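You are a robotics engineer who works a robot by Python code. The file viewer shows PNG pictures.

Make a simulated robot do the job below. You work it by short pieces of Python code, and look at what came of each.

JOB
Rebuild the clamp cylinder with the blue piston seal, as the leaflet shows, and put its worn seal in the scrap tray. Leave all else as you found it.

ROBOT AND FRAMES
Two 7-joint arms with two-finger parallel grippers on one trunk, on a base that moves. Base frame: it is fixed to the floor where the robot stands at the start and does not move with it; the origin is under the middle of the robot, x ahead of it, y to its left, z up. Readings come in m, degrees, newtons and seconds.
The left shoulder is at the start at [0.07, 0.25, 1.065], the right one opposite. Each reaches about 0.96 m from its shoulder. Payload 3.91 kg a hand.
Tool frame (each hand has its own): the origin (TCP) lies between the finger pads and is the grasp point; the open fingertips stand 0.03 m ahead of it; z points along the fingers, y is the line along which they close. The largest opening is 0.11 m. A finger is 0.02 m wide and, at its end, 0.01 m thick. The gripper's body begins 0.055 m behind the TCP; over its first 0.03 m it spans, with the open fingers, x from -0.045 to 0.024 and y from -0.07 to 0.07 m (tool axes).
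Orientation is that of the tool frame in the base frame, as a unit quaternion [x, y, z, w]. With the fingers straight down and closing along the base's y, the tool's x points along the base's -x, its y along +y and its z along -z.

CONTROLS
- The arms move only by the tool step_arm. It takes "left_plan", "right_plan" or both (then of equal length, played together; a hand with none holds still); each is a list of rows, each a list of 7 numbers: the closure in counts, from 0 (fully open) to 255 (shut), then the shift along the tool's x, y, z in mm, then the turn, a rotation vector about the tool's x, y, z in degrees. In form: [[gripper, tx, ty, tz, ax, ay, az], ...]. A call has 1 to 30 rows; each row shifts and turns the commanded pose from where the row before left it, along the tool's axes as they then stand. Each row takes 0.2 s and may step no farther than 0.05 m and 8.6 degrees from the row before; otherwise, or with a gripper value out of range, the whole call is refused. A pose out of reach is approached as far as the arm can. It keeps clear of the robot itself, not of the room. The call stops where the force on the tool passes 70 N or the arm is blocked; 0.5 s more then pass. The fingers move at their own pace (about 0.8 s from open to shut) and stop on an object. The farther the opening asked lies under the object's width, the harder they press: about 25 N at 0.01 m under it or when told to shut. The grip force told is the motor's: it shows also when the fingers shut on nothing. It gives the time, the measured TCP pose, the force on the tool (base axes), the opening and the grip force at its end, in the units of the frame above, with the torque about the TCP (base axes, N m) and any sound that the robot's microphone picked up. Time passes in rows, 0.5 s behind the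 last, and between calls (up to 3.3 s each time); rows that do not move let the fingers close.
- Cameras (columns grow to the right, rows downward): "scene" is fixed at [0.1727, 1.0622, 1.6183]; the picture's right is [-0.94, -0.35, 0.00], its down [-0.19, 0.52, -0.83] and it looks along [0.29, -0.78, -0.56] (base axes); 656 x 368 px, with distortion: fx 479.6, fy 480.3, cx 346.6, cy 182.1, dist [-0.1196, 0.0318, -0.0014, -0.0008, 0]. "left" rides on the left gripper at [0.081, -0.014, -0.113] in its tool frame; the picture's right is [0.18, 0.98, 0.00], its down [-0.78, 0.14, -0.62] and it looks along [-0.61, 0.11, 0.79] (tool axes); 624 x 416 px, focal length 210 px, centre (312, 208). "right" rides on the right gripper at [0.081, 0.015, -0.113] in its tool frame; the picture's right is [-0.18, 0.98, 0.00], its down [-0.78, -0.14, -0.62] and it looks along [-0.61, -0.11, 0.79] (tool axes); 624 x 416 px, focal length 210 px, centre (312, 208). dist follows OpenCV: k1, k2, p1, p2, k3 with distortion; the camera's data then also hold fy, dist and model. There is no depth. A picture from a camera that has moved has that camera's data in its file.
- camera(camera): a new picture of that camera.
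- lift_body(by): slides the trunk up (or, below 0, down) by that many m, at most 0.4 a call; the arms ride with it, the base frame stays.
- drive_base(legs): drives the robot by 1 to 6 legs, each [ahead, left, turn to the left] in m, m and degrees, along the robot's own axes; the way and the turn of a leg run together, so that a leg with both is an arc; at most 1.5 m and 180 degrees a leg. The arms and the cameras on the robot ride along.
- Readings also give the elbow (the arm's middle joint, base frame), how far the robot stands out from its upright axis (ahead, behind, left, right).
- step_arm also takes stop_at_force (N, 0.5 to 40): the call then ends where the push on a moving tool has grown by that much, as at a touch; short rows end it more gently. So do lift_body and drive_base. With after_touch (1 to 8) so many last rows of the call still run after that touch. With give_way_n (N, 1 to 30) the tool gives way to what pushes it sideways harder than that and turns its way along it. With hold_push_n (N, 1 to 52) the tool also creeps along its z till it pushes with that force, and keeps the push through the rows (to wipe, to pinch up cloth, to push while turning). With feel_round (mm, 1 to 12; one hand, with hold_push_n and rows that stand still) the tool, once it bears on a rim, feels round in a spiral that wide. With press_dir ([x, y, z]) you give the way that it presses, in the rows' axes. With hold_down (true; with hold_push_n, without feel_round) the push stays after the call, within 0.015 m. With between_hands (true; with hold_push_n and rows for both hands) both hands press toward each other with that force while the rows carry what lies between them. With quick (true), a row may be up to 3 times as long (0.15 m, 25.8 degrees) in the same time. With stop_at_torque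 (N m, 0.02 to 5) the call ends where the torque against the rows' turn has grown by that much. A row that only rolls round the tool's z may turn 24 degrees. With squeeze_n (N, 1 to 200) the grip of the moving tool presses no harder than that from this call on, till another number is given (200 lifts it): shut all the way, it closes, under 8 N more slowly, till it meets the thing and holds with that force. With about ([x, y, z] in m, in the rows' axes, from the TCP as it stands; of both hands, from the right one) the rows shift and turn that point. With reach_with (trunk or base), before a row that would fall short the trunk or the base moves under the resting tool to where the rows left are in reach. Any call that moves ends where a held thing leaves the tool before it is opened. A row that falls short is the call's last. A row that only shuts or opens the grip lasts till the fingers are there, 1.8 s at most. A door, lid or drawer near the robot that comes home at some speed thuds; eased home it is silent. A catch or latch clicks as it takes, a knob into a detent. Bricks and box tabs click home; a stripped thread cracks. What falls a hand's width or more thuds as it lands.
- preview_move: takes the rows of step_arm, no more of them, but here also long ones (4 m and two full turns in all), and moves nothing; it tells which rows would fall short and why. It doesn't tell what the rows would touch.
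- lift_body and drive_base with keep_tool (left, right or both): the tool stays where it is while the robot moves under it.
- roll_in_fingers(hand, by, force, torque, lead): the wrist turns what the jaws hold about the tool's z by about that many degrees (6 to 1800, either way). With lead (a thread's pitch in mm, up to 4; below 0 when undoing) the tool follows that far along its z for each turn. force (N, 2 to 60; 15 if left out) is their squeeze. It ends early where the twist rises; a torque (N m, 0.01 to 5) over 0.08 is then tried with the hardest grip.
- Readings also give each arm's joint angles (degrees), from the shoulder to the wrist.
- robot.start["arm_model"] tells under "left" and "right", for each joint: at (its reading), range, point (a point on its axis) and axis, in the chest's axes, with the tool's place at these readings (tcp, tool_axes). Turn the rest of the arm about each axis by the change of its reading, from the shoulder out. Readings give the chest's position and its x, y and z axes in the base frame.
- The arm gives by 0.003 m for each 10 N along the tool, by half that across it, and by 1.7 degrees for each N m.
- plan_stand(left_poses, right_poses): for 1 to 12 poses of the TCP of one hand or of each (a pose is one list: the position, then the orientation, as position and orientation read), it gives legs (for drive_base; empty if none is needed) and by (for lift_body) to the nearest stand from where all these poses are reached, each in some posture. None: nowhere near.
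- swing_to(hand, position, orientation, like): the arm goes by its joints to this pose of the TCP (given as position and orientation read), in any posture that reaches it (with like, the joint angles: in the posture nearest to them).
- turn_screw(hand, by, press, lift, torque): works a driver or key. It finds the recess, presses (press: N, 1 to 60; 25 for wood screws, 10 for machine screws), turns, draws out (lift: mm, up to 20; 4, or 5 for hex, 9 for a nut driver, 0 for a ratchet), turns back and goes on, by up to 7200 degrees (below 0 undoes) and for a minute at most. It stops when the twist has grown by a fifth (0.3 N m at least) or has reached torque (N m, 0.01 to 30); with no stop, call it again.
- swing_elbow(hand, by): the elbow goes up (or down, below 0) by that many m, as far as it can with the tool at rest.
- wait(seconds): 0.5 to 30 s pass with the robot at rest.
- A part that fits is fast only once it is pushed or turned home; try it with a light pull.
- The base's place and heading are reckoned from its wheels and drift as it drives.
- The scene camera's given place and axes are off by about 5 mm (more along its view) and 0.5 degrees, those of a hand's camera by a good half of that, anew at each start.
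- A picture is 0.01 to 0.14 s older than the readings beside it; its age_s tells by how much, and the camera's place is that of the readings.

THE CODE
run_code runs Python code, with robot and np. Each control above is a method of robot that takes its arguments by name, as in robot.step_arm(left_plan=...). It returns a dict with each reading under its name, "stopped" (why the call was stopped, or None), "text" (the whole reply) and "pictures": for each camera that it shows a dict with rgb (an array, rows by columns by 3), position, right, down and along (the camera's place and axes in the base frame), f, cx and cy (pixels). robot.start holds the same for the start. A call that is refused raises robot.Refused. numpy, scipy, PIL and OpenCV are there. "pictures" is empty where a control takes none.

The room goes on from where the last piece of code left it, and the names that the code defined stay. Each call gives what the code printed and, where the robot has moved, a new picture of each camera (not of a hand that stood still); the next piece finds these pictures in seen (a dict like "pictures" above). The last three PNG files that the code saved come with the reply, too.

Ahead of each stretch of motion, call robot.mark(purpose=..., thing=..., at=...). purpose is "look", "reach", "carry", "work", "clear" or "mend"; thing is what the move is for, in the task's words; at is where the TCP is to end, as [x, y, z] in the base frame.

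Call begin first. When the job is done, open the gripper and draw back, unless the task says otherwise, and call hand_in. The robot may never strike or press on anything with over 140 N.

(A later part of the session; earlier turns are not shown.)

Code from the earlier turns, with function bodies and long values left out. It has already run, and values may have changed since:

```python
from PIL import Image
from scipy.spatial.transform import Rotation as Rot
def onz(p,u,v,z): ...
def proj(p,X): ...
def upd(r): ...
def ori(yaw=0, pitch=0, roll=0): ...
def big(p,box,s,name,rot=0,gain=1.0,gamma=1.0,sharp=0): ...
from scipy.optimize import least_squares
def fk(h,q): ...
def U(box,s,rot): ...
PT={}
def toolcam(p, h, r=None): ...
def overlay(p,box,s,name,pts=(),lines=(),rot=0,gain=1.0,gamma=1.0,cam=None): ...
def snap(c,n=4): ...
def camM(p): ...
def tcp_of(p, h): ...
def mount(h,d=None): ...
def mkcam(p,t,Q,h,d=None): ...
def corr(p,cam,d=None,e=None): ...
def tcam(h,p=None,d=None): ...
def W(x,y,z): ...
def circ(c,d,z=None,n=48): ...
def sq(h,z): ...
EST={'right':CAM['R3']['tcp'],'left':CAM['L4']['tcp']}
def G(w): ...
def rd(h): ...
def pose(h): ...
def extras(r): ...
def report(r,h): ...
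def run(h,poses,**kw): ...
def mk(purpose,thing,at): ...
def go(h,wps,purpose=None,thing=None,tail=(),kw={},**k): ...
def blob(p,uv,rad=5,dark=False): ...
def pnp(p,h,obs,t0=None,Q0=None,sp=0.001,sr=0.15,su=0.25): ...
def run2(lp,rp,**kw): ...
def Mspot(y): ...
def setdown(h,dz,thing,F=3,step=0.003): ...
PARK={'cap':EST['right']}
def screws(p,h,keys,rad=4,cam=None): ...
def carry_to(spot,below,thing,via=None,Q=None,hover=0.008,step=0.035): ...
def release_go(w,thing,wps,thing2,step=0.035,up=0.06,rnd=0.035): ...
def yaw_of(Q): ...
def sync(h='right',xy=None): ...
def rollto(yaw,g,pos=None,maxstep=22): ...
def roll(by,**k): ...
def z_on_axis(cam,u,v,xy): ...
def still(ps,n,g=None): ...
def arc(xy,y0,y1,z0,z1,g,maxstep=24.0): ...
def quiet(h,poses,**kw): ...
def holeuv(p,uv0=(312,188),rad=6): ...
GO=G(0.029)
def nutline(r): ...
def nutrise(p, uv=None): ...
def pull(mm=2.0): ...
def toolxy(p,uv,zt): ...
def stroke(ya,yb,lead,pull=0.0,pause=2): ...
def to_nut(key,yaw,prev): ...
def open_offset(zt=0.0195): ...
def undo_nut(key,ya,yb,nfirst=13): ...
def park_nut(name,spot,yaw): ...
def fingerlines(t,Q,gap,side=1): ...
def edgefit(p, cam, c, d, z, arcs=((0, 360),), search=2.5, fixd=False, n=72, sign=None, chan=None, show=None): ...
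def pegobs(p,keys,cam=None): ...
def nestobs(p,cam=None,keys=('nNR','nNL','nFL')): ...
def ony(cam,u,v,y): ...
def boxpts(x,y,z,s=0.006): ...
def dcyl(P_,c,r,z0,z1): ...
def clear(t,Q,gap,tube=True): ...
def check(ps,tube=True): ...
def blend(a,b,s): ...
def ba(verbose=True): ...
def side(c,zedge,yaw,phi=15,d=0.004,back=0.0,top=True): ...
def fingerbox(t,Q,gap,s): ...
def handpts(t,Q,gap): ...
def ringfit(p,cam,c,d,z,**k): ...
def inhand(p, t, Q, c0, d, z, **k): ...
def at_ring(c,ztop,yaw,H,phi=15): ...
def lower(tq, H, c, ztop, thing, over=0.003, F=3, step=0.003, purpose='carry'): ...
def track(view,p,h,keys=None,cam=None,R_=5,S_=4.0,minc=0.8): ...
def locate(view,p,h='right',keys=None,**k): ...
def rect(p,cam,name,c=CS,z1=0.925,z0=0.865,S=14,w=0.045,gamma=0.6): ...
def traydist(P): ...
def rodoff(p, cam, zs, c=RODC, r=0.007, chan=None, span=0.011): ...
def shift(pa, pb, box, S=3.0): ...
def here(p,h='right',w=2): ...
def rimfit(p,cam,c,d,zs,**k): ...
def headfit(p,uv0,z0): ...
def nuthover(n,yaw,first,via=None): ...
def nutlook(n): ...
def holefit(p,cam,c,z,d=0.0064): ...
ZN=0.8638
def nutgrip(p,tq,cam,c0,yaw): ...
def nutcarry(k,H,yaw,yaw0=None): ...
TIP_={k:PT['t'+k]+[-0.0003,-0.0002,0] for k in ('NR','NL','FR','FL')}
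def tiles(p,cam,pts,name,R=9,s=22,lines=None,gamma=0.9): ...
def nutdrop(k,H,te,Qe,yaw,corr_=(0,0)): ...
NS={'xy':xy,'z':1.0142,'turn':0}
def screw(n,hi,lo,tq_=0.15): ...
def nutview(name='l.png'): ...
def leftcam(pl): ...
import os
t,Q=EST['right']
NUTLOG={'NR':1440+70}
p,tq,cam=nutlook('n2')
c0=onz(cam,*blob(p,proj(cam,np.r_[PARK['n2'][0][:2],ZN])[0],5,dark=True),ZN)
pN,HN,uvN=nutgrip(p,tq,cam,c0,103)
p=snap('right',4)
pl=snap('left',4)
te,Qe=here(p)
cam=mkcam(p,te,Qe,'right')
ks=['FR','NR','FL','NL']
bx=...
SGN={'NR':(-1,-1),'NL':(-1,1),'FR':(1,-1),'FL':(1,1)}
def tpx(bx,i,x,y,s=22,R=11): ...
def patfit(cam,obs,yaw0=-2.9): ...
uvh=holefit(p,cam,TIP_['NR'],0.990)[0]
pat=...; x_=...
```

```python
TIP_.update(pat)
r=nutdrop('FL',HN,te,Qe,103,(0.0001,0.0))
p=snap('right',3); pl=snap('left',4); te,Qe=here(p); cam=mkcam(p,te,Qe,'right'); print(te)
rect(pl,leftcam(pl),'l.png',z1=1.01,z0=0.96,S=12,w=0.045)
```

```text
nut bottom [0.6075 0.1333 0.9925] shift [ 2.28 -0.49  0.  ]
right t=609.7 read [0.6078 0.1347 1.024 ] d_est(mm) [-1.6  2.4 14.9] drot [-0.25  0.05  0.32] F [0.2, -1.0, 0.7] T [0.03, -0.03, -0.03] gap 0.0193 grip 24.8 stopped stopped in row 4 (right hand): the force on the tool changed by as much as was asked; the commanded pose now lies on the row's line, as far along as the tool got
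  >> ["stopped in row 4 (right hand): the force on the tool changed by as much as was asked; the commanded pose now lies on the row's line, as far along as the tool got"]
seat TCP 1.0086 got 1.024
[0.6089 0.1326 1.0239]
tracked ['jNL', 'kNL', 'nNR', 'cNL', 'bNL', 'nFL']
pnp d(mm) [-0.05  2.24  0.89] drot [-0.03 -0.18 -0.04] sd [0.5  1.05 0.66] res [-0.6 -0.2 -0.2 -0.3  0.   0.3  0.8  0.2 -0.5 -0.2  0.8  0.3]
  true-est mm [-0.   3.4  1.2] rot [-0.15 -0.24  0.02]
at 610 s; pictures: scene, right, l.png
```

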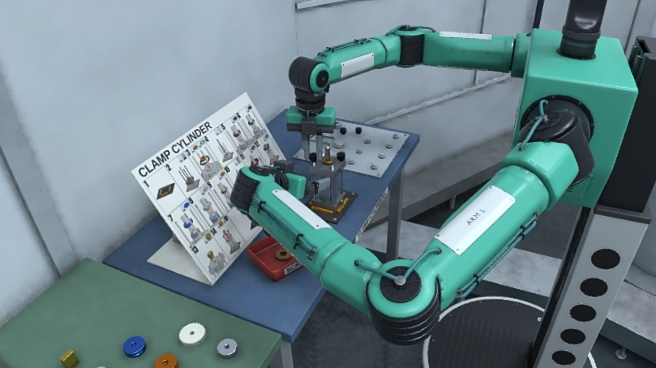

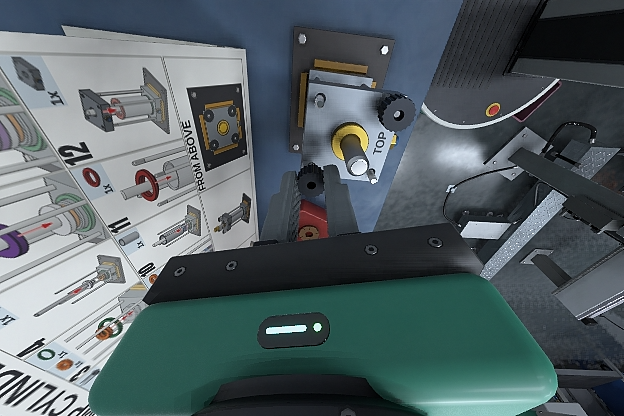

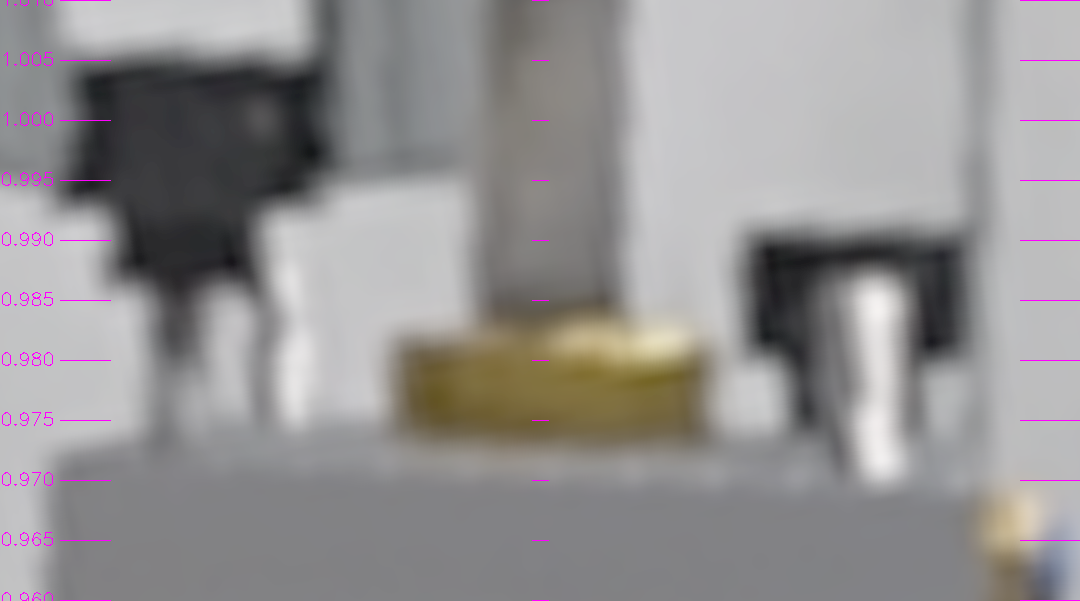

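```python
p=snap('right',5); cam=mkcam(p,te,Qe,'right')
ks=['FR','NR','FL','NL']
bx=tiles(p,cam,[TIP_[k]-[0,0,0.004 if k!='FL' else 0.012] for k in ks],'r2.png',R=11,s=22,lines=[[circ(TIP_[k],0.005),circ(TIP_[k],0.005,0.9735)] if k!='NR' else [circ(TIP_[k],0.0064,0.9902)] for k in ks])
ct=tcam('right',p); print(holefit(p,ct,HN,HN[2]), uvN)
print('nut',te+Qe.apply(HN+[0,0,0.0175]))
overlay(p,(290,150,335,205),18,'r.png',cam=cam,gamma=0.6,lines=[circ(te+Qe.apply(HN),0.0206),circ(te+Qe.apply(HN+[0,0,0.0105]),0.0206),circ(te+Qe.apply(HN),0.0064)])
```

```text
(array([310.961 , 185.0611]), array([-0.0006, -0.0006]), np.float64(0.006508137951585007), 0.07754224748575346) [310.9429 185.067 ]
nut [0.6093 0.1332 0.9856]
at 610 s; pictures: r2.png, r.png
```

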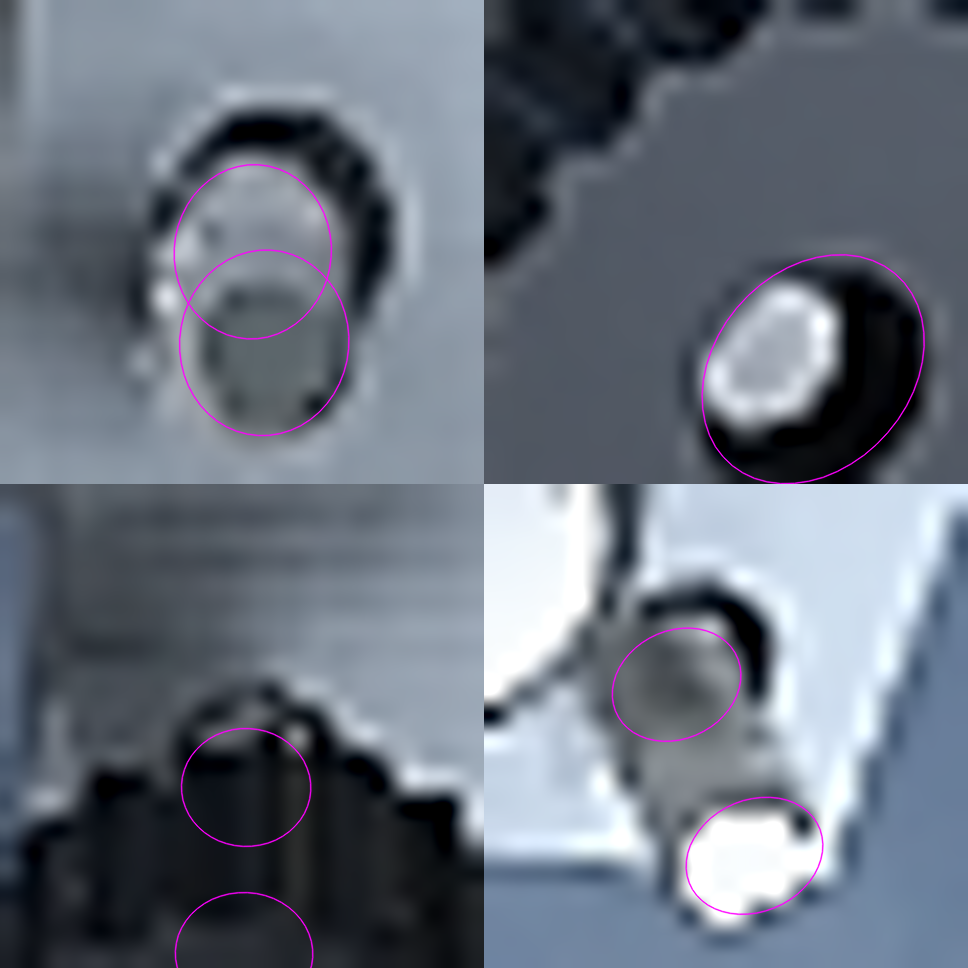

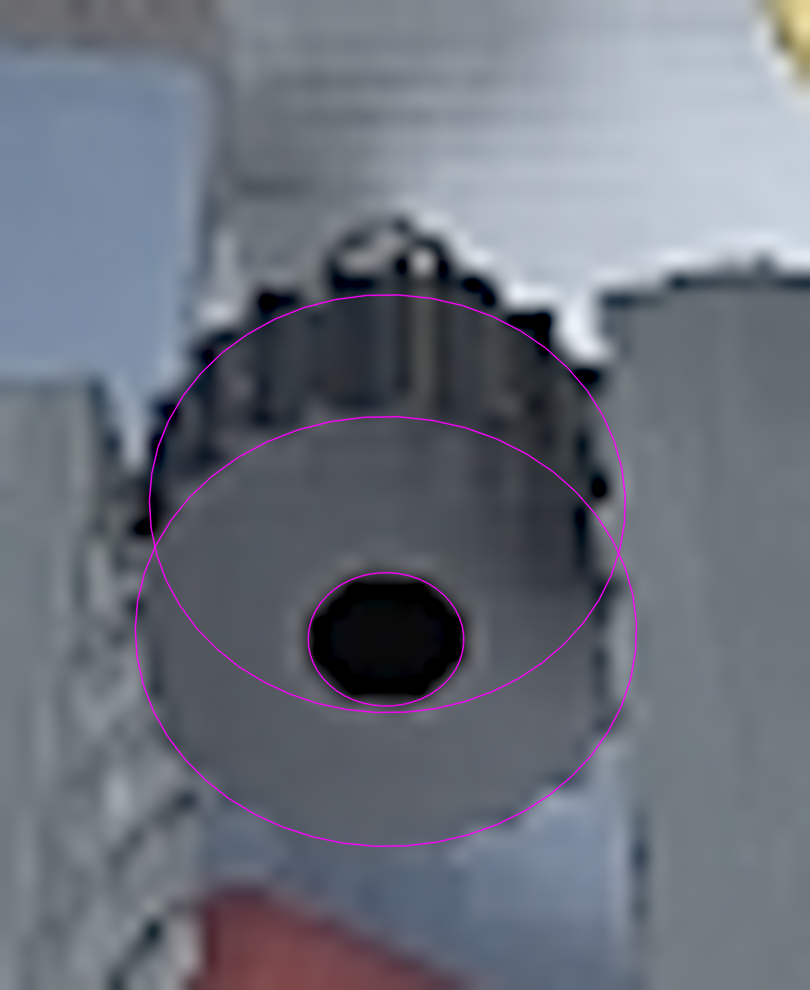

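```python
t,Q=EST['right']; print(t); t2=t+[0.0008,0.0005,0]
r=go('right',[(255,t2+[0,0,0.0003],Q),(255,np.r_[t2[:2],1.0095],Q)],step=0.003,rnd=0,kw=dict(stop_at_force=4))
if r['stopped']: EST['right']=(np.r_[t2[:2],rd('right')[0][2]],Q)
pl=snap('left',4); rect(pl,leftcam(pl),'l.png',z1=1.01,z0=0.96,S=12,w=0.045)
```

```text
[0.6094 0.1323 1.024 ]
right t=610.9 read [0.6087 0.1328 1.0239] d_est(mm) [-1.5  0.  14.4] drot [-0.18  0.14  0.32] F [-0.7, -0.1, 0.4] T [-0.01, 0.01, -0.02] gap 0.0193 grip 24.9 stopped stopped in row 4 (right hand): the force on the tool changed by as much as was asked; the commanded pose now lies on the row's line, as far along as the tool got
  >> ["stopped in row 4 (right hand): the force on the tool changed by as much as was asked; the commanded pose now lies on the row's line, as far along as the tool got"]
tracked ['jNL', 'kNL', 'nNR', 'cNL', 'bNL', 'nFL']
pnp d(mm) [0.01 2.09 0.97] drot [-0.04 -0.16 -0.05] sd [0.49 1.04 0.66] res [-0.8 -0.4 -0.1 -0.1 -0.   0.3  0.9  0.2 -0.5 -0.2  0.9  0.3]
  true-est mm [-0.1  3.2  1.3] rot [-0.15 -0.22  0.  ]
at 611 s; pictures: scene, l.png
```

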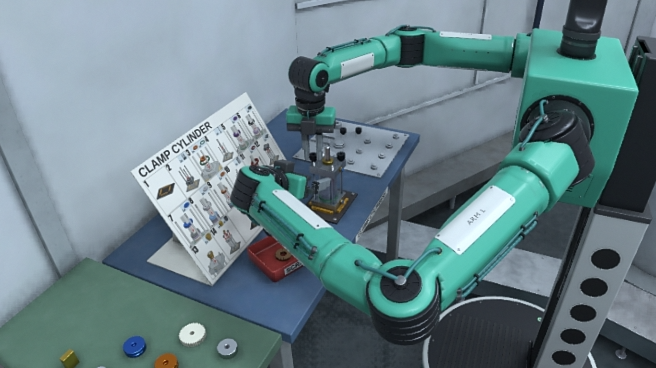

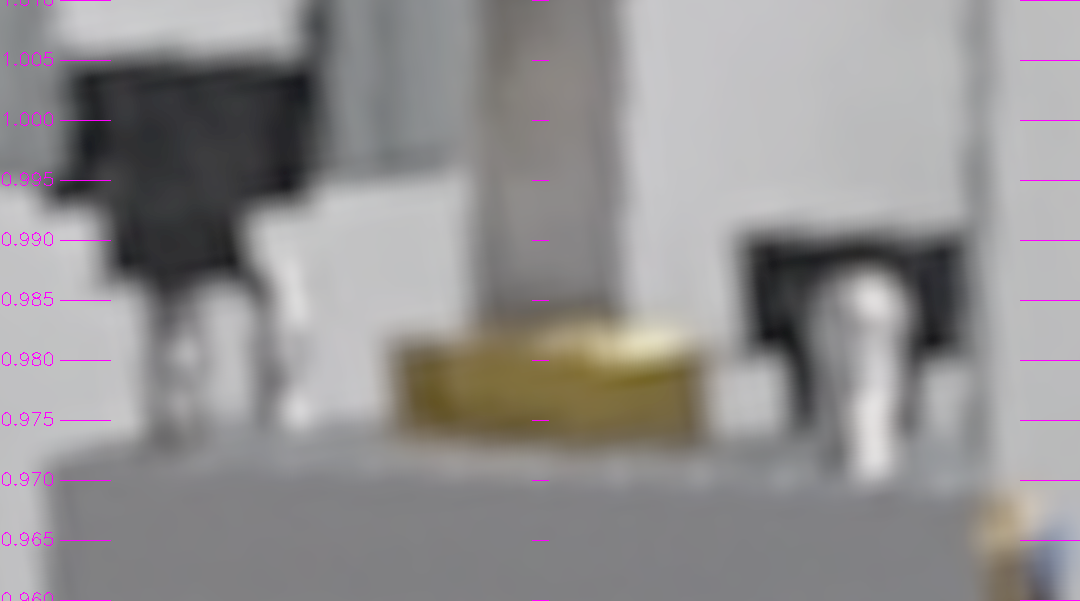

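```python
p_prev=p; p=snap('right',6); te,Qe=here(p); cam=mkcam(p,te,Qe,'right'); print(te)
print(shift(p_prev,p,(312,92,328,110)),shift(p_prev,p,(345,135,370,178)),shift(p_prev,p,(382,100,412,130)))
ks=['FR','NR','FL','NL']
bx=tiles(p,cam,[TIP_[k]-[0,0,0.004 if k!='FL' else 0.012] for k in ks],'r2.png',R=11,s=22,lines=[[circ(TIP_[k],0.005),circ(TIP_[k],0.005,0.9735)] if k!='NR' else [circ(TIP_[k],0.0064,0.9902)] for k in ks])
bx=tiles(p,cam,[TIP_[k]-[0,0,0.004 if k!='FL' else 0.012] for k in ks],'r3.png',R=11,s=22)
ct=tcam('right',p); print(holefit(p,ct,HN,HN[2]))
print('nut',te+Qe.apply(HN+[0,0,0.0175]))
```

```text
[0.61   0.1318 1.0239]
(array([0.7, 0.6]), np.float64(0.884)) (array([0.6, 0.5]), np.float64(0.946)) (array([0.6, 0.7]), np.float64(0.954))
(array([310.9802, 185.0884]), array([-0.0006, -0.0006]), np.float64(0.006529245920464947), 0.07626041456896746)
nut [0.6104 0.1325 0.9857]
at 611 s; pictures: r2.png, r3.png
```

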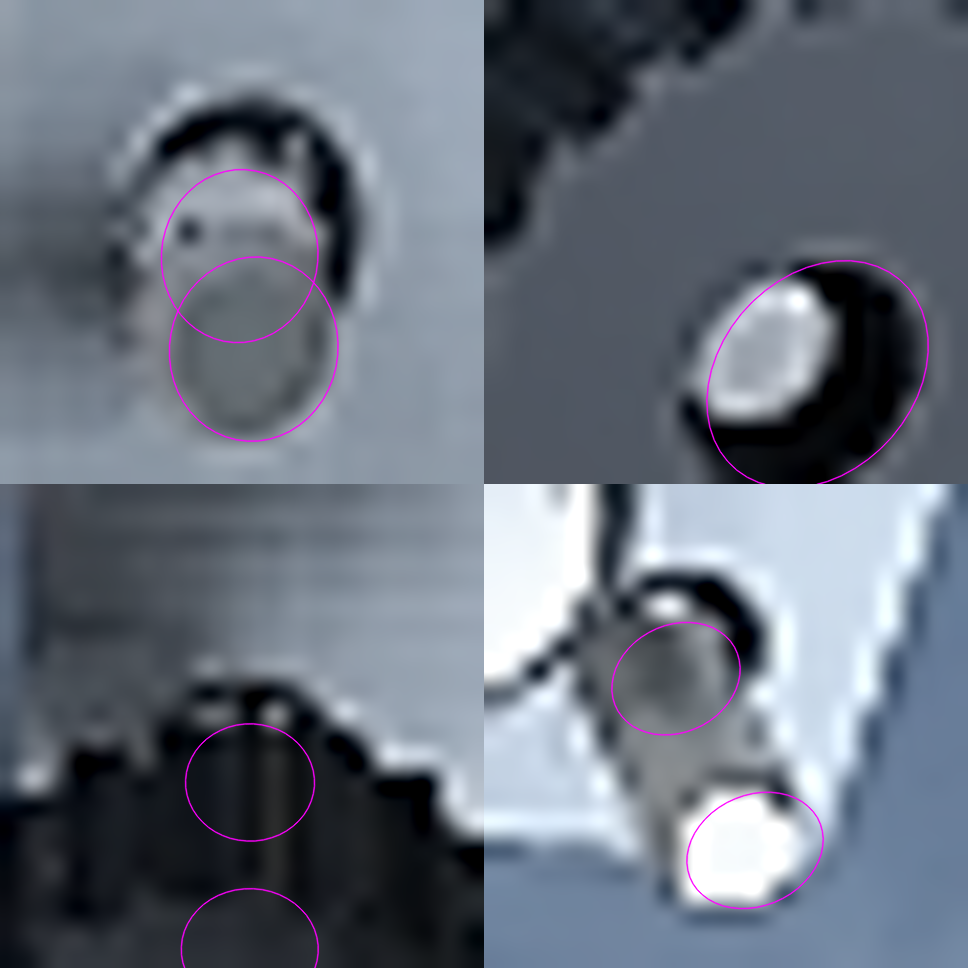

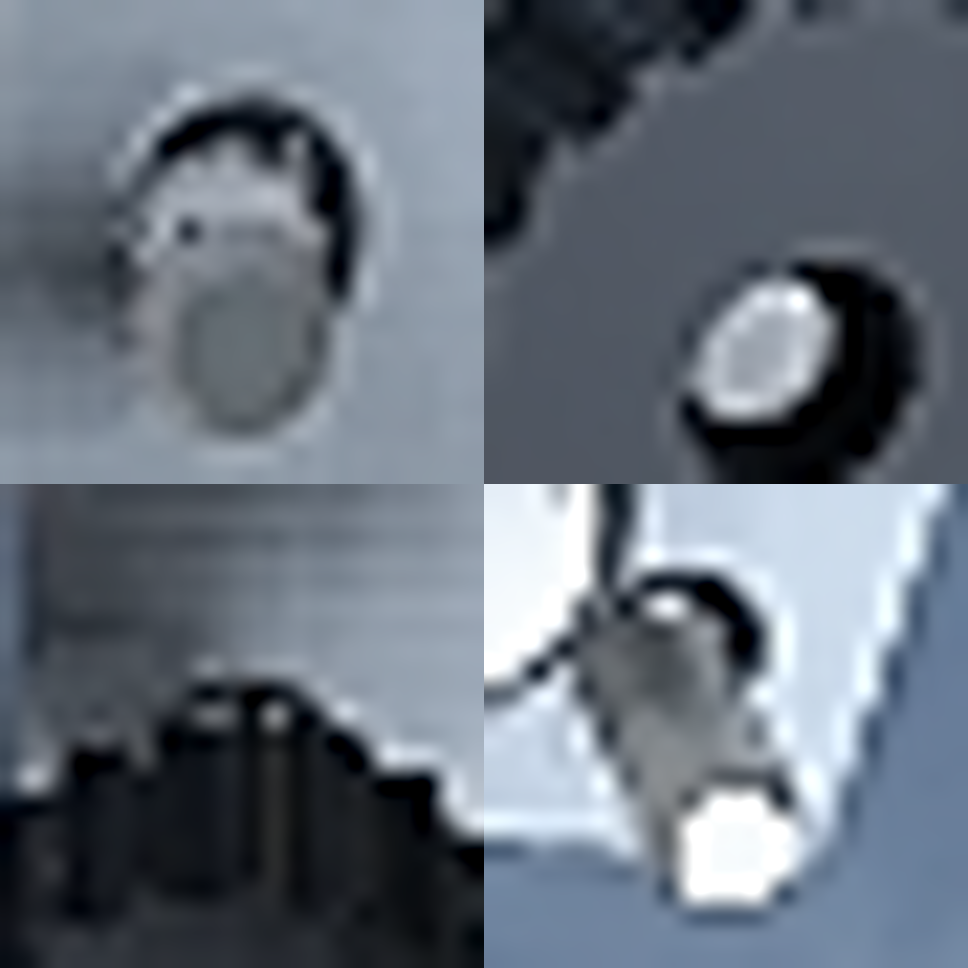

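```python
t,Q=EST['right']
ps=[(255,t+[-0.0001,0.0006,0.0],Q),(255,t+[-0.0001,0.0011,-0.0003],Q),(255,t+[-0.0001,0.0012,-0.001],Q)]
t2=ps[-1][1]; ps+=[(255,np.r_[t2[:2],z],Q) for z in np.linspace(t2[2],1.0095,6)[1:]]
r=run('right',ps,stop_at_force=5)
if r['stopped']: EST['right']=(np.r_[t2[:2],rd('right')[0][2]],Q)
pl=snap('left',4); rect(pl,leftcam(pl),'l.png',z1=1.01,z0=0.96,S=12,w=0.045)
p_prev=p; p=snap('right',4); print(shift(p_prev,p,(345,135,370,178)))
```

```text
right t=613.2 read [0.609  0.1353 1.0143] d_est(mm) [-1.1  1.3  4.8] drot [-0.34  0.12  0.32] F [-1.6, -0.1, -0.8] T [0.02, 0.01, 0.01] gap 0.0193 grip 24.7 stopped stopped in row 8 (right hand): the force on the tool changed by as much as was asked; the commanded pose now lies on the row's line, as far along as the tool got
  >> ["stopped in row 8 (right hand): the force on the tool changed by as much as was asked; the commanded pose now lies on the row's line, as far along as the tool got"]
tracked ['jNL', 'kNL', 'nNR', 'cNL', 'bNL', 'nFL']
pnp d(mm) [-0.05  2.13  0.93] drot [-0.03 -0.16 -0.05] sd [0.49 1.03 0.65] res [-0.7 -0.3 -0.1 -0.2  0.   0.3  0.8  0.2 -0.5 -0.2  0.8  0.3]
  true-est mm [-0.1  3.3  1.2] rot [-0.15 -0.22  0.01]
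(array([2.7, 3.5]), np.float64(0.789))
at 613 s; pictures: scene, right, l.png
```

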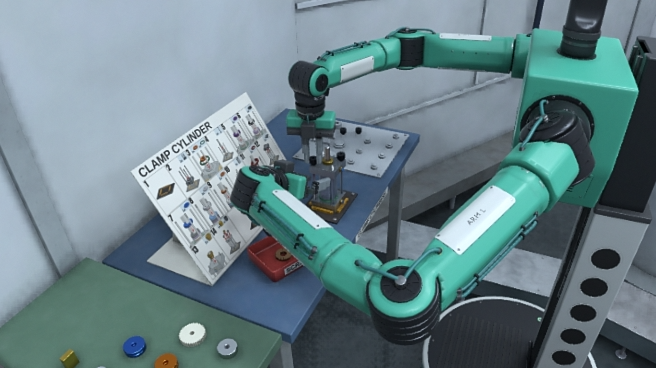

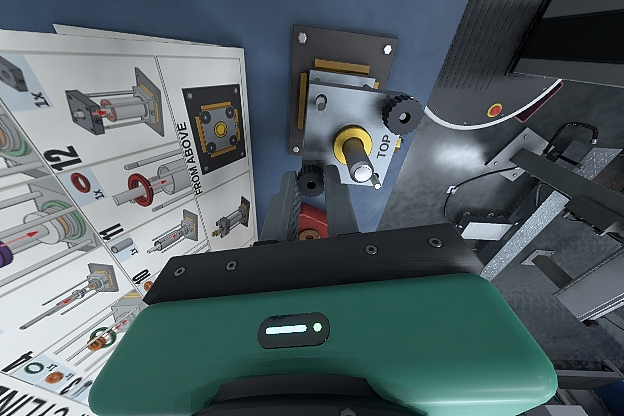

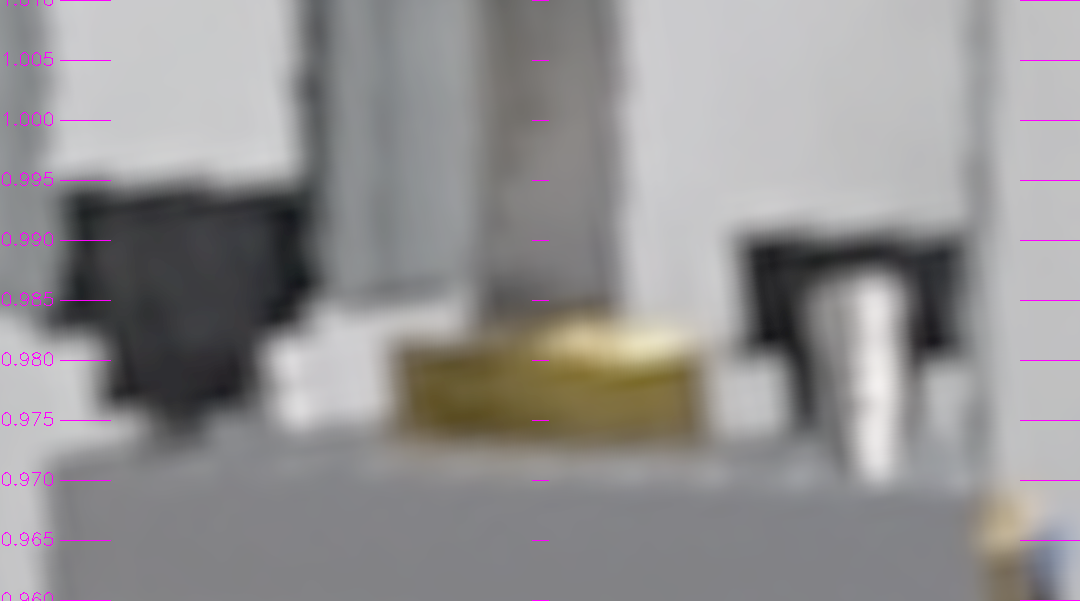

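```python
def nutstart(hi,lo,dxy=(0,0)):
    global NS
    t,Q=EST['right']; xy=t[:2]+np.array(dxy); z=t[2]; NS={'xy':xy,'z':z,'turn':0}
    mk('work','thumb nut',np.r_[xy,1.011])
    ps=[(255,np.r_[xy,z-0.001],ori(hi))]+arc(xy,hi,lo,z-0.001,z-0.0018,255); ps=still(ps,2)
    r=quiet('right',ps,stop_at_torque=0.2); nutline(r); NS['turn']=hi-lo; NS['z']=z-0.0012; return r
def recentre(r,k=0.00008):
    F=r.get('right_mean force')
    if F is not None: NS['xy']=NS['xy']+np.clip(k*np.array(F[:2]),-0.0004,0.0004)
ZMIN=1.0118
r=nutstart(103,-17,(-0.0003,-0.0002)); recentre(r)
for i in range(4):
    if r['stopped']: break
    r=screw(2,103,-17,0.12); recentre(r)
print(NS); pl=snap('left',4); rect(pl,leftcam(pl),'l.png',z1=1.0,z0=0.94,S=12,w=0.045)
```

```text
t 614.9 d [ 0.1 -0.7  0.7] yaw -16.6 Fm [4.28, -0.72, 5.35] T [0.02, -0.09, 0.04] gap 0.0193 None
t 622.9 d [-0.8 -0.3  0.1] yaw -17.0 Fm [1.93, -1.09, 1.48] T [0.02, -0.05, 0.02] gap 0.02 None
t 630.4 d [-1.7  1.3  0.7] yaw -16.8 Fm [0.19, -0.98, 0.52] T [0.01, -0.07, -0.01] gap 0.0201 None
t 637.5 d [-0.6  1.7 -0.4] yaw -16.9 Fm [2.36, -1.09, 0.26] T [0.01, 0.0, 0.03] gap 0.019 None
t 645.0 d [-1.1  1.9 -0.2] yaw -16.9 Fm [2.39, 0.16, 0.92] T [0.02, -0.05, 0.01] gap 0.0197 None
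{'xy': array([0.6107, 0.1335]), 'z': 1.0118, 'turn': 1080}
tracked ['jNL', 'kNL', 'nNR', 'cNL', 'bNL', 'nFL']
pnp d(mm) [0.06 2.27 0.9 ] drot [-0.04 -0.15 -0.02] sd [0.49 1.02 0.64] res [-0.5 -0.2 -0.2 -0.3  0.   0.3  0.9  0.2 -0.5 -0.2  0.8  0.3]
  true-est mm [0.1 3.3 1.1] rot [-0.16 -0.23  0.  ]
at 645 s; pictures: scene, right, l.png
```

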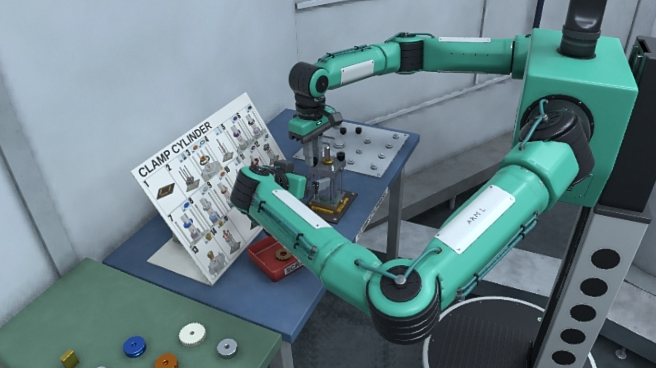

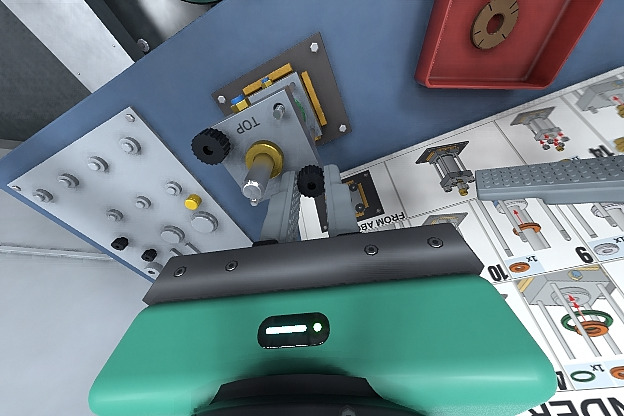

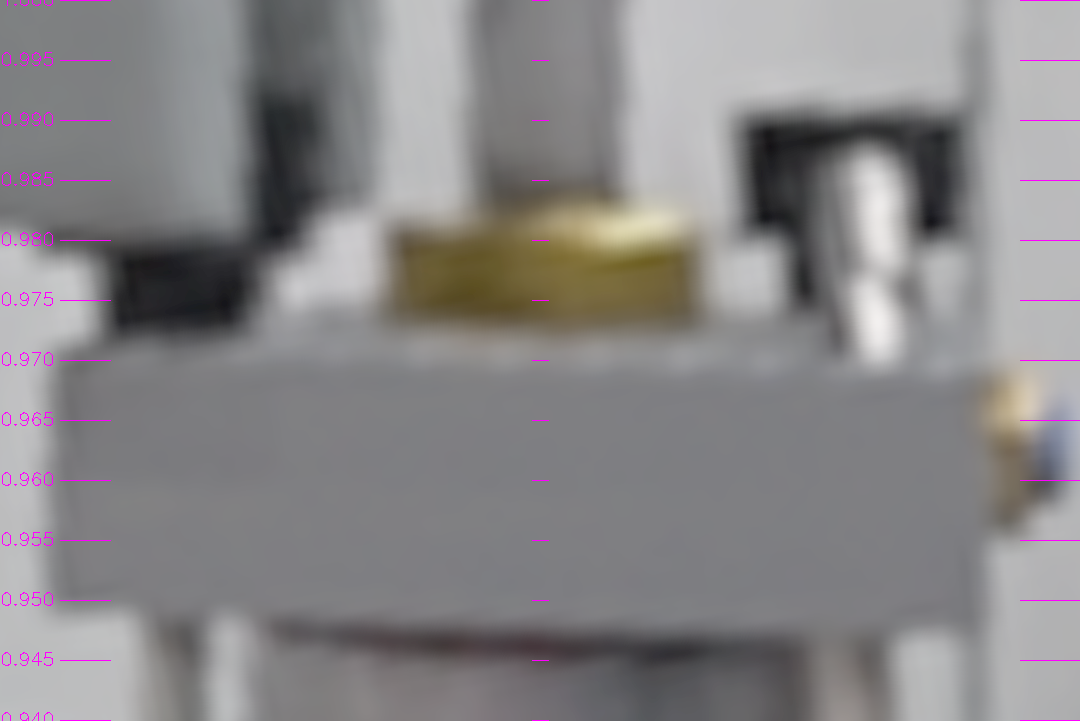

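```python
ZMIN=1.0114
r=screw(2,103,-17,0.12); recentre(r)
for i in range(3):
    if r['stopped']: break
    r=screw(1,103,-17,0.12); recentre(r)
print(NS); pl=snap('left',4); rect(pl,leftcam(pl),'l.png',z1=1.0,z0=0.94,S=12,w=0.045)
```

```text
t 653.6 d [-1.3  1.9  0.5] yaw -16.9 Fm [1.08, 1.44, 3.47] T [0.05, -0.05, 0.07] gap 0.0191 None
t 657.8 d [-1.6  1.9  0. ] yaw 32.4 Fm None T [0.03, -0.06, -0.08] gap 0.0191 stopped in row 12 (right hand): the torque grew by the amount asked; the commanded pose is now the measured one
  >> ['stopped in row 12 (right hand): the torque grew by the amount asked; the commanded pose is now the measured one']
{'xy': array([0.6108, 0.1336]), 'z': 1.0114, 'turn': 1320}
tracked ['jNL', 'kNL', 'nNR', 'cNL', 'bNL', 'nFL']
pnp d(mm) [-0.05  1.91  1.44] drot [-0.04 -0.15  0.01] sd [0.49 1.06 0.69] res [-0.6 -0.2 -0.2 -0.2 -0.   0.2  0.9  0.1 -0.3 -0.1  0.9  0.3]
  true-est mm [-0.3  3.1  1.8] rot [-0.19 -0.24  0.05]
at 659 s; pictures: scene, right, l.png
```

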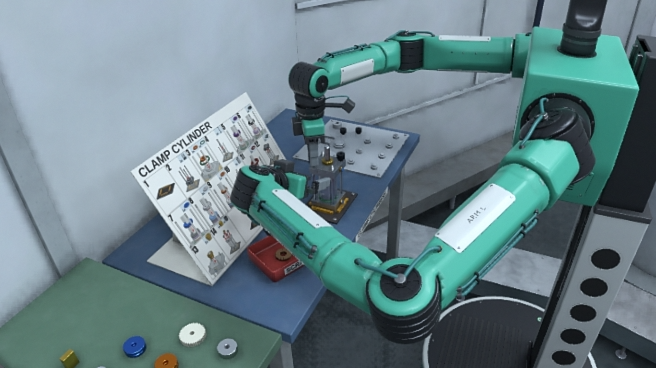

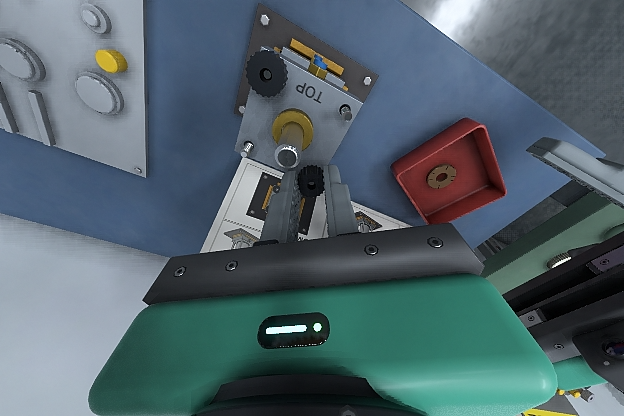

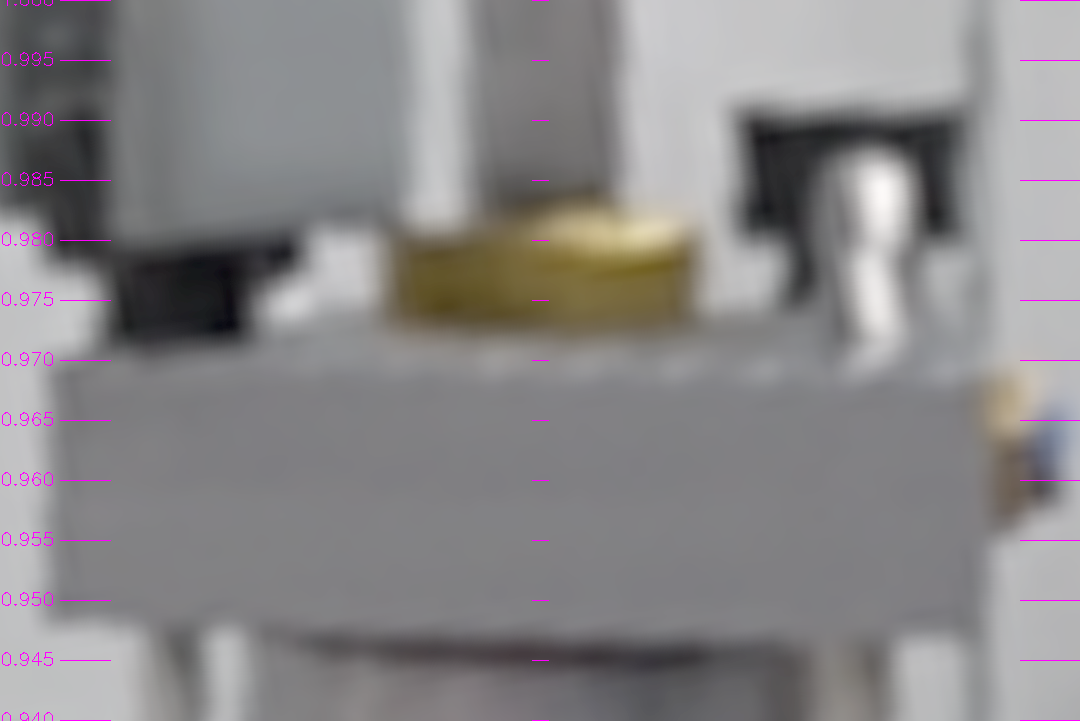

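```python
NUTLOG['FL']=1390
t,Q=EST['right']; y0=yaw_of(Q); p0=snap('right',3)
ps=arc(t[:2],y0,y0-36,t[2],t[2]-0.0001,255,maxstep=4.0); ps=still(ps,2)
r=quiet('right',ps,stop_at_torque=0.35); nutline(r)
if r['stopped']: EST['right']=(t,ori(yaw_of(rd('right')[1])))
p=snap('right',3)
big(p0,(290,155,335,205),14,'a.png',gamma=0.5); big(p,(290,155,335,205),14,'b.png',gamma=0.5)
Image.fromarray(np.hstack([np.array(Image.open('a.png')),np.array(Image.open('b.png'))])).save('r.png'); os.remove('a.png'); os.remove('b.png')
pl=snap('left',4); rect(pl,leftcam(pl),'l.png',z1=1.0,z0=0.94,S=12,w=0.045)
```

```text
t 660.8 d [-1.9  0.6 -0.2] yaw -3.4 Fm [-1.26, -2.1, 0.03] T [0.0, 0.01, 0.1] gap 0.0191 None
tracked ['jNL', 'kNL', 'nNR', 'cNL', 'bNL', 'nFL']
pnp d(mm) [0.28 1.79 1.31] drot [-0.01 -0.1   0.  ] sd [0.47 0.97 0.64] res [-0.8 -0.2 -0.1  0.  -0.1  0.1  0.9  0.2 -0.4 -0.1  0.8  0.2]
  true-est mm [-0.   3.   1.6] rot [-0.16 -0.19  0.04]
at 661 s; pictures: scene, right, r.png, l.png
```

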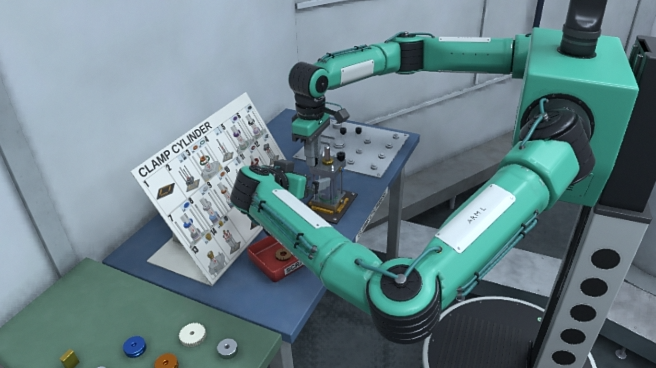

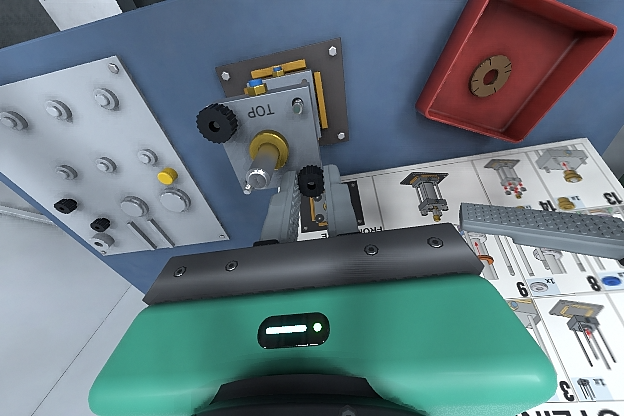

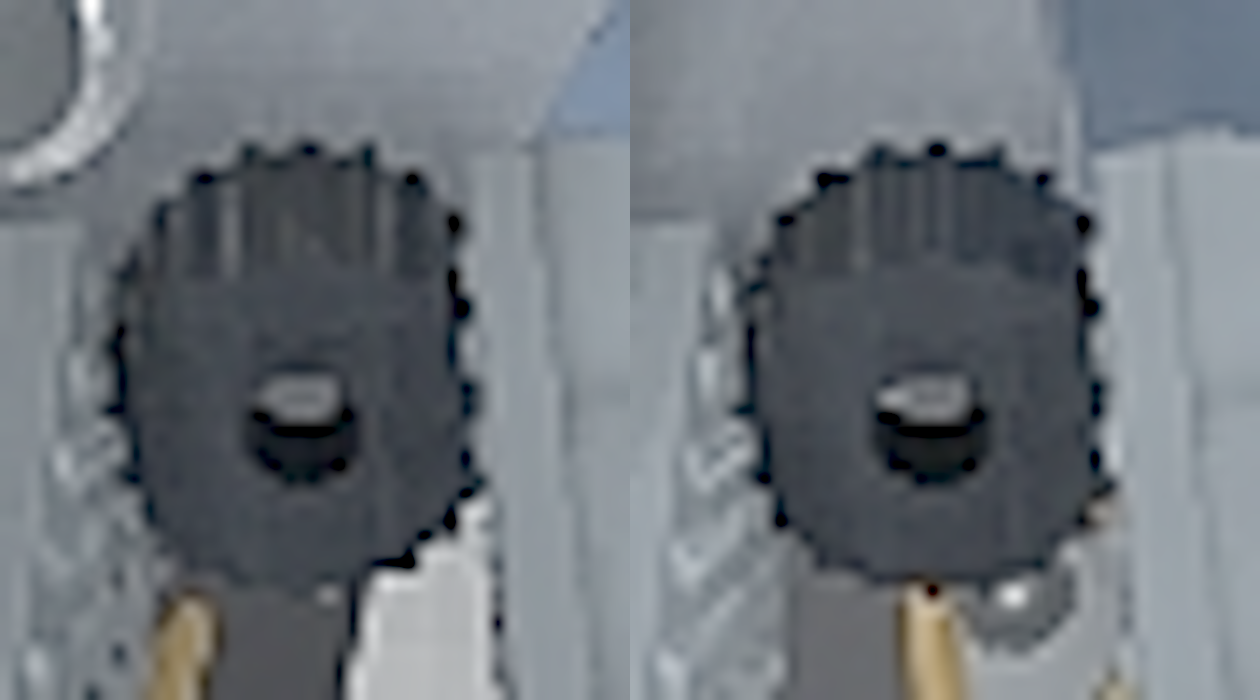

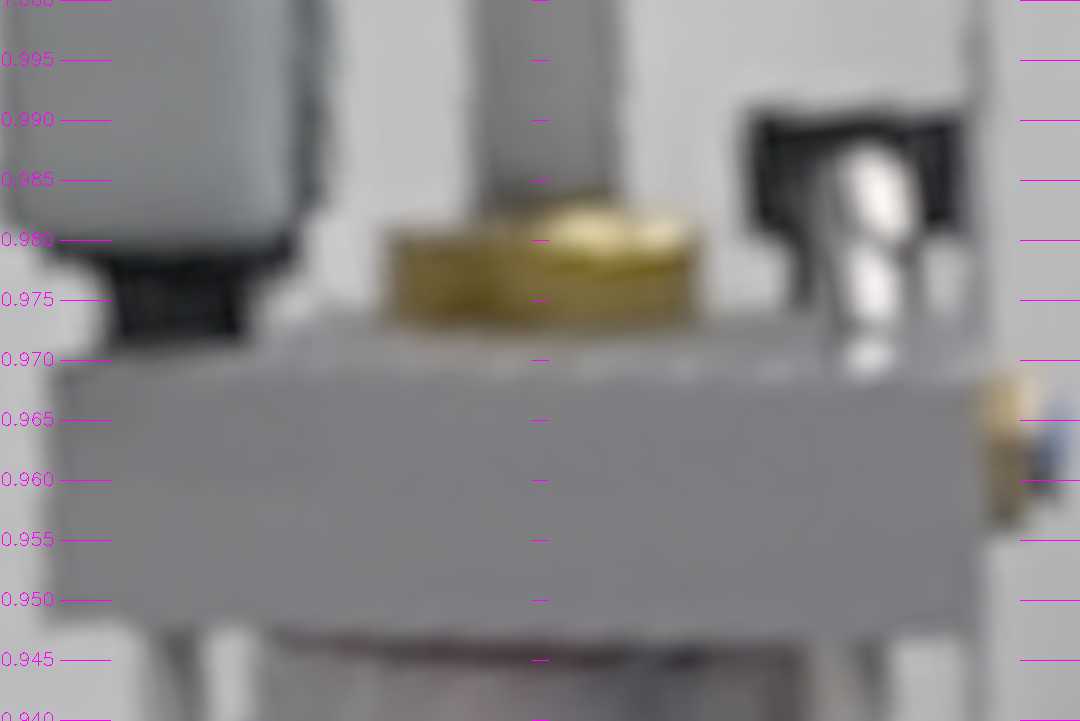

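```python
NUTLOG['FL']+=36
def regrip(hi,lo):
    xy=NS['xy']; t,Q=EST['right']; y0=lo+((yaw_of(Q)-lo+90)%360-90); z=NS['z']
    ps=[(GO,t,ori(y0))]+arc(xy,y0,hi,z,z,GO); ps=still(ps,1); ps+=[(255,np.r_[xy,z],ori(hi))]
    return ps
def tqmean(n=6):
    return np.mean([upd(robot.camera(camera='right')).get('right_ft_torque',[np.nan]*3) for _ in range(n)],0)
z=NS['z']; xy=NS['xy']
ps=regrip(103,-17)+arc(xy,103,58,z,z-0.0002,255,maxstep=5.0); ps=still(ps,2)
r=quiet('right',ps,stop_at_torque=0.25); nutline(r); print(tqmean())
if r['stopped']: EST['right']=(np.r_[xy,z],ori(yaw_of(rd('right')[1])))
pl=snap('left',4); rect(pl,leftcam(pl),'l.png',z1=1.0,z0=0.94,S=12,w=0.045)
```

```text
t 665.8 d [-1.9  0.4  0.2] yaw 58.3 Fm [1.52, -0.5, -0.23] T [0.0, -0.04, 0.19] gap 0.02 None
[nan nan nan]
tracked ['jNL', 'kNL', 'nNR', 'cNL', 'bNL', 'nFL']
pnp d(mm) [0.23 1.77 1.31] drot [-0.01 -0.14 -0.02] sd [0.48 1.01 0.66] res [-0.8 -0.3 -0.1 -0.  -0.1  0.2  0.9  0.1 -0.4 -0.2  0.9  0.2]
  true-est mm [-0.1  3.1  1.6] rot [-0.15 -0.21  0.05]
at 666 s; pictures: scene, right, l.png
```

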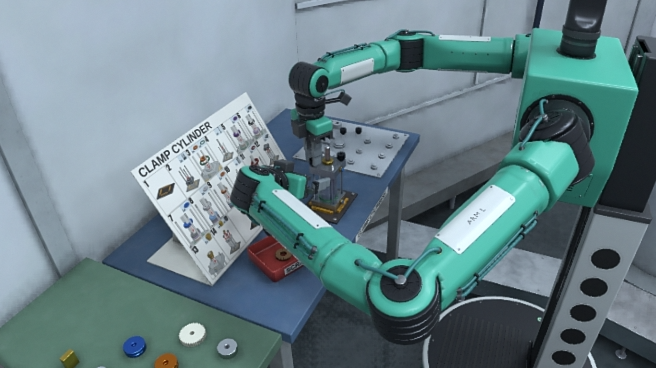

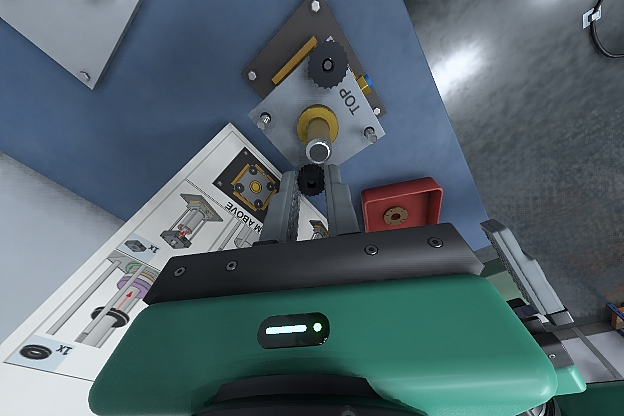

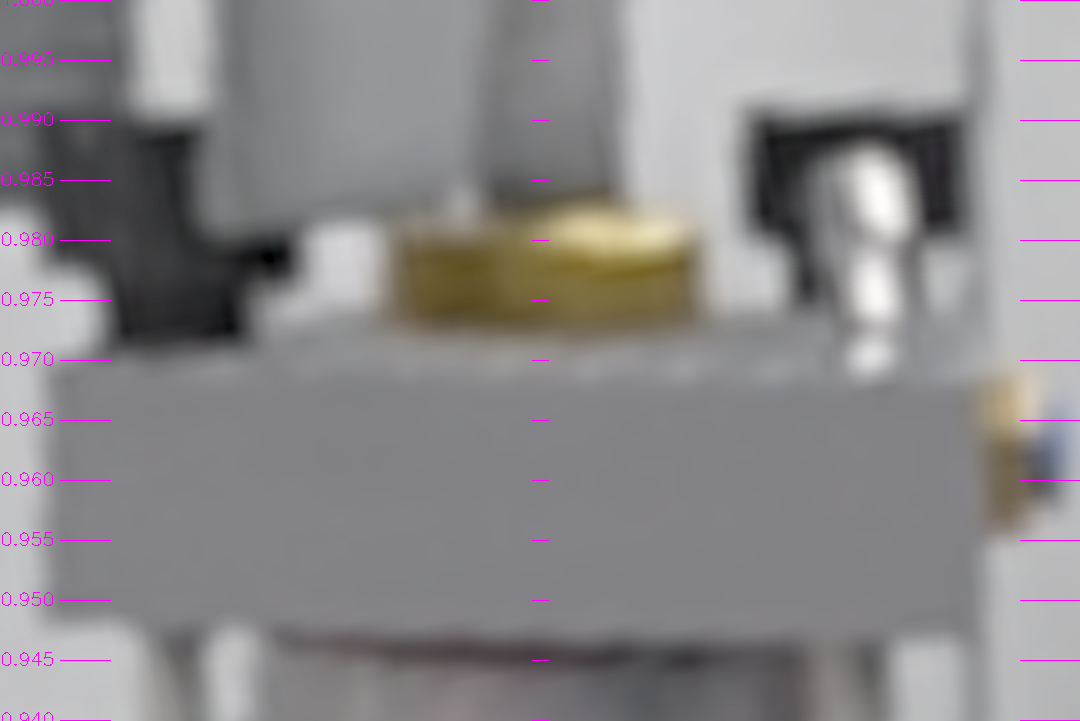

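```python
NUTLOG['FL']+=45
def knurl(p0,p,name='r.png'):
    big(p0,(290,155,335,205),14,'a.png',gamma=0.5); big(p,(290,155,335,205),14,'b.png',gamma=0.5)
    Image.fromarray(np.hstack([np.array(Image.open('a.png')),np.array(Image.open('b.png'))])).save(name); os.remove('a.png'); os.remove('b.png')
def tighten(deg,dT,step=4.5):
    t,Q=EST['right']; y0=yaw_of(Q); y0=y0+360 if y0<-100 else y0
    ps=arc(t[:2],y0,y0-deg,t[2],t[2]-0.0001,255,maxstep=step); ps=still(ps,2)
    r=quiet('right',ps,stop_at_torque=dT); nutline(r)
    if r['stopped']: EST['right']=(t,ori(yaw_of(rd('right')[1])))
    return r
p0=snap('right',3); r=tighten(27,0.14); p=snap('right',3); knurl(p0,p)
```

```text
t 667.9 d [-1.8  0.3  0.3] yaw 31.1 Fm [1.96, -2.07, 0.34] T [0.01, -0.02, 0.08] gap 0.0193 None
at 668 s; pictures: scene, right, r.png
```

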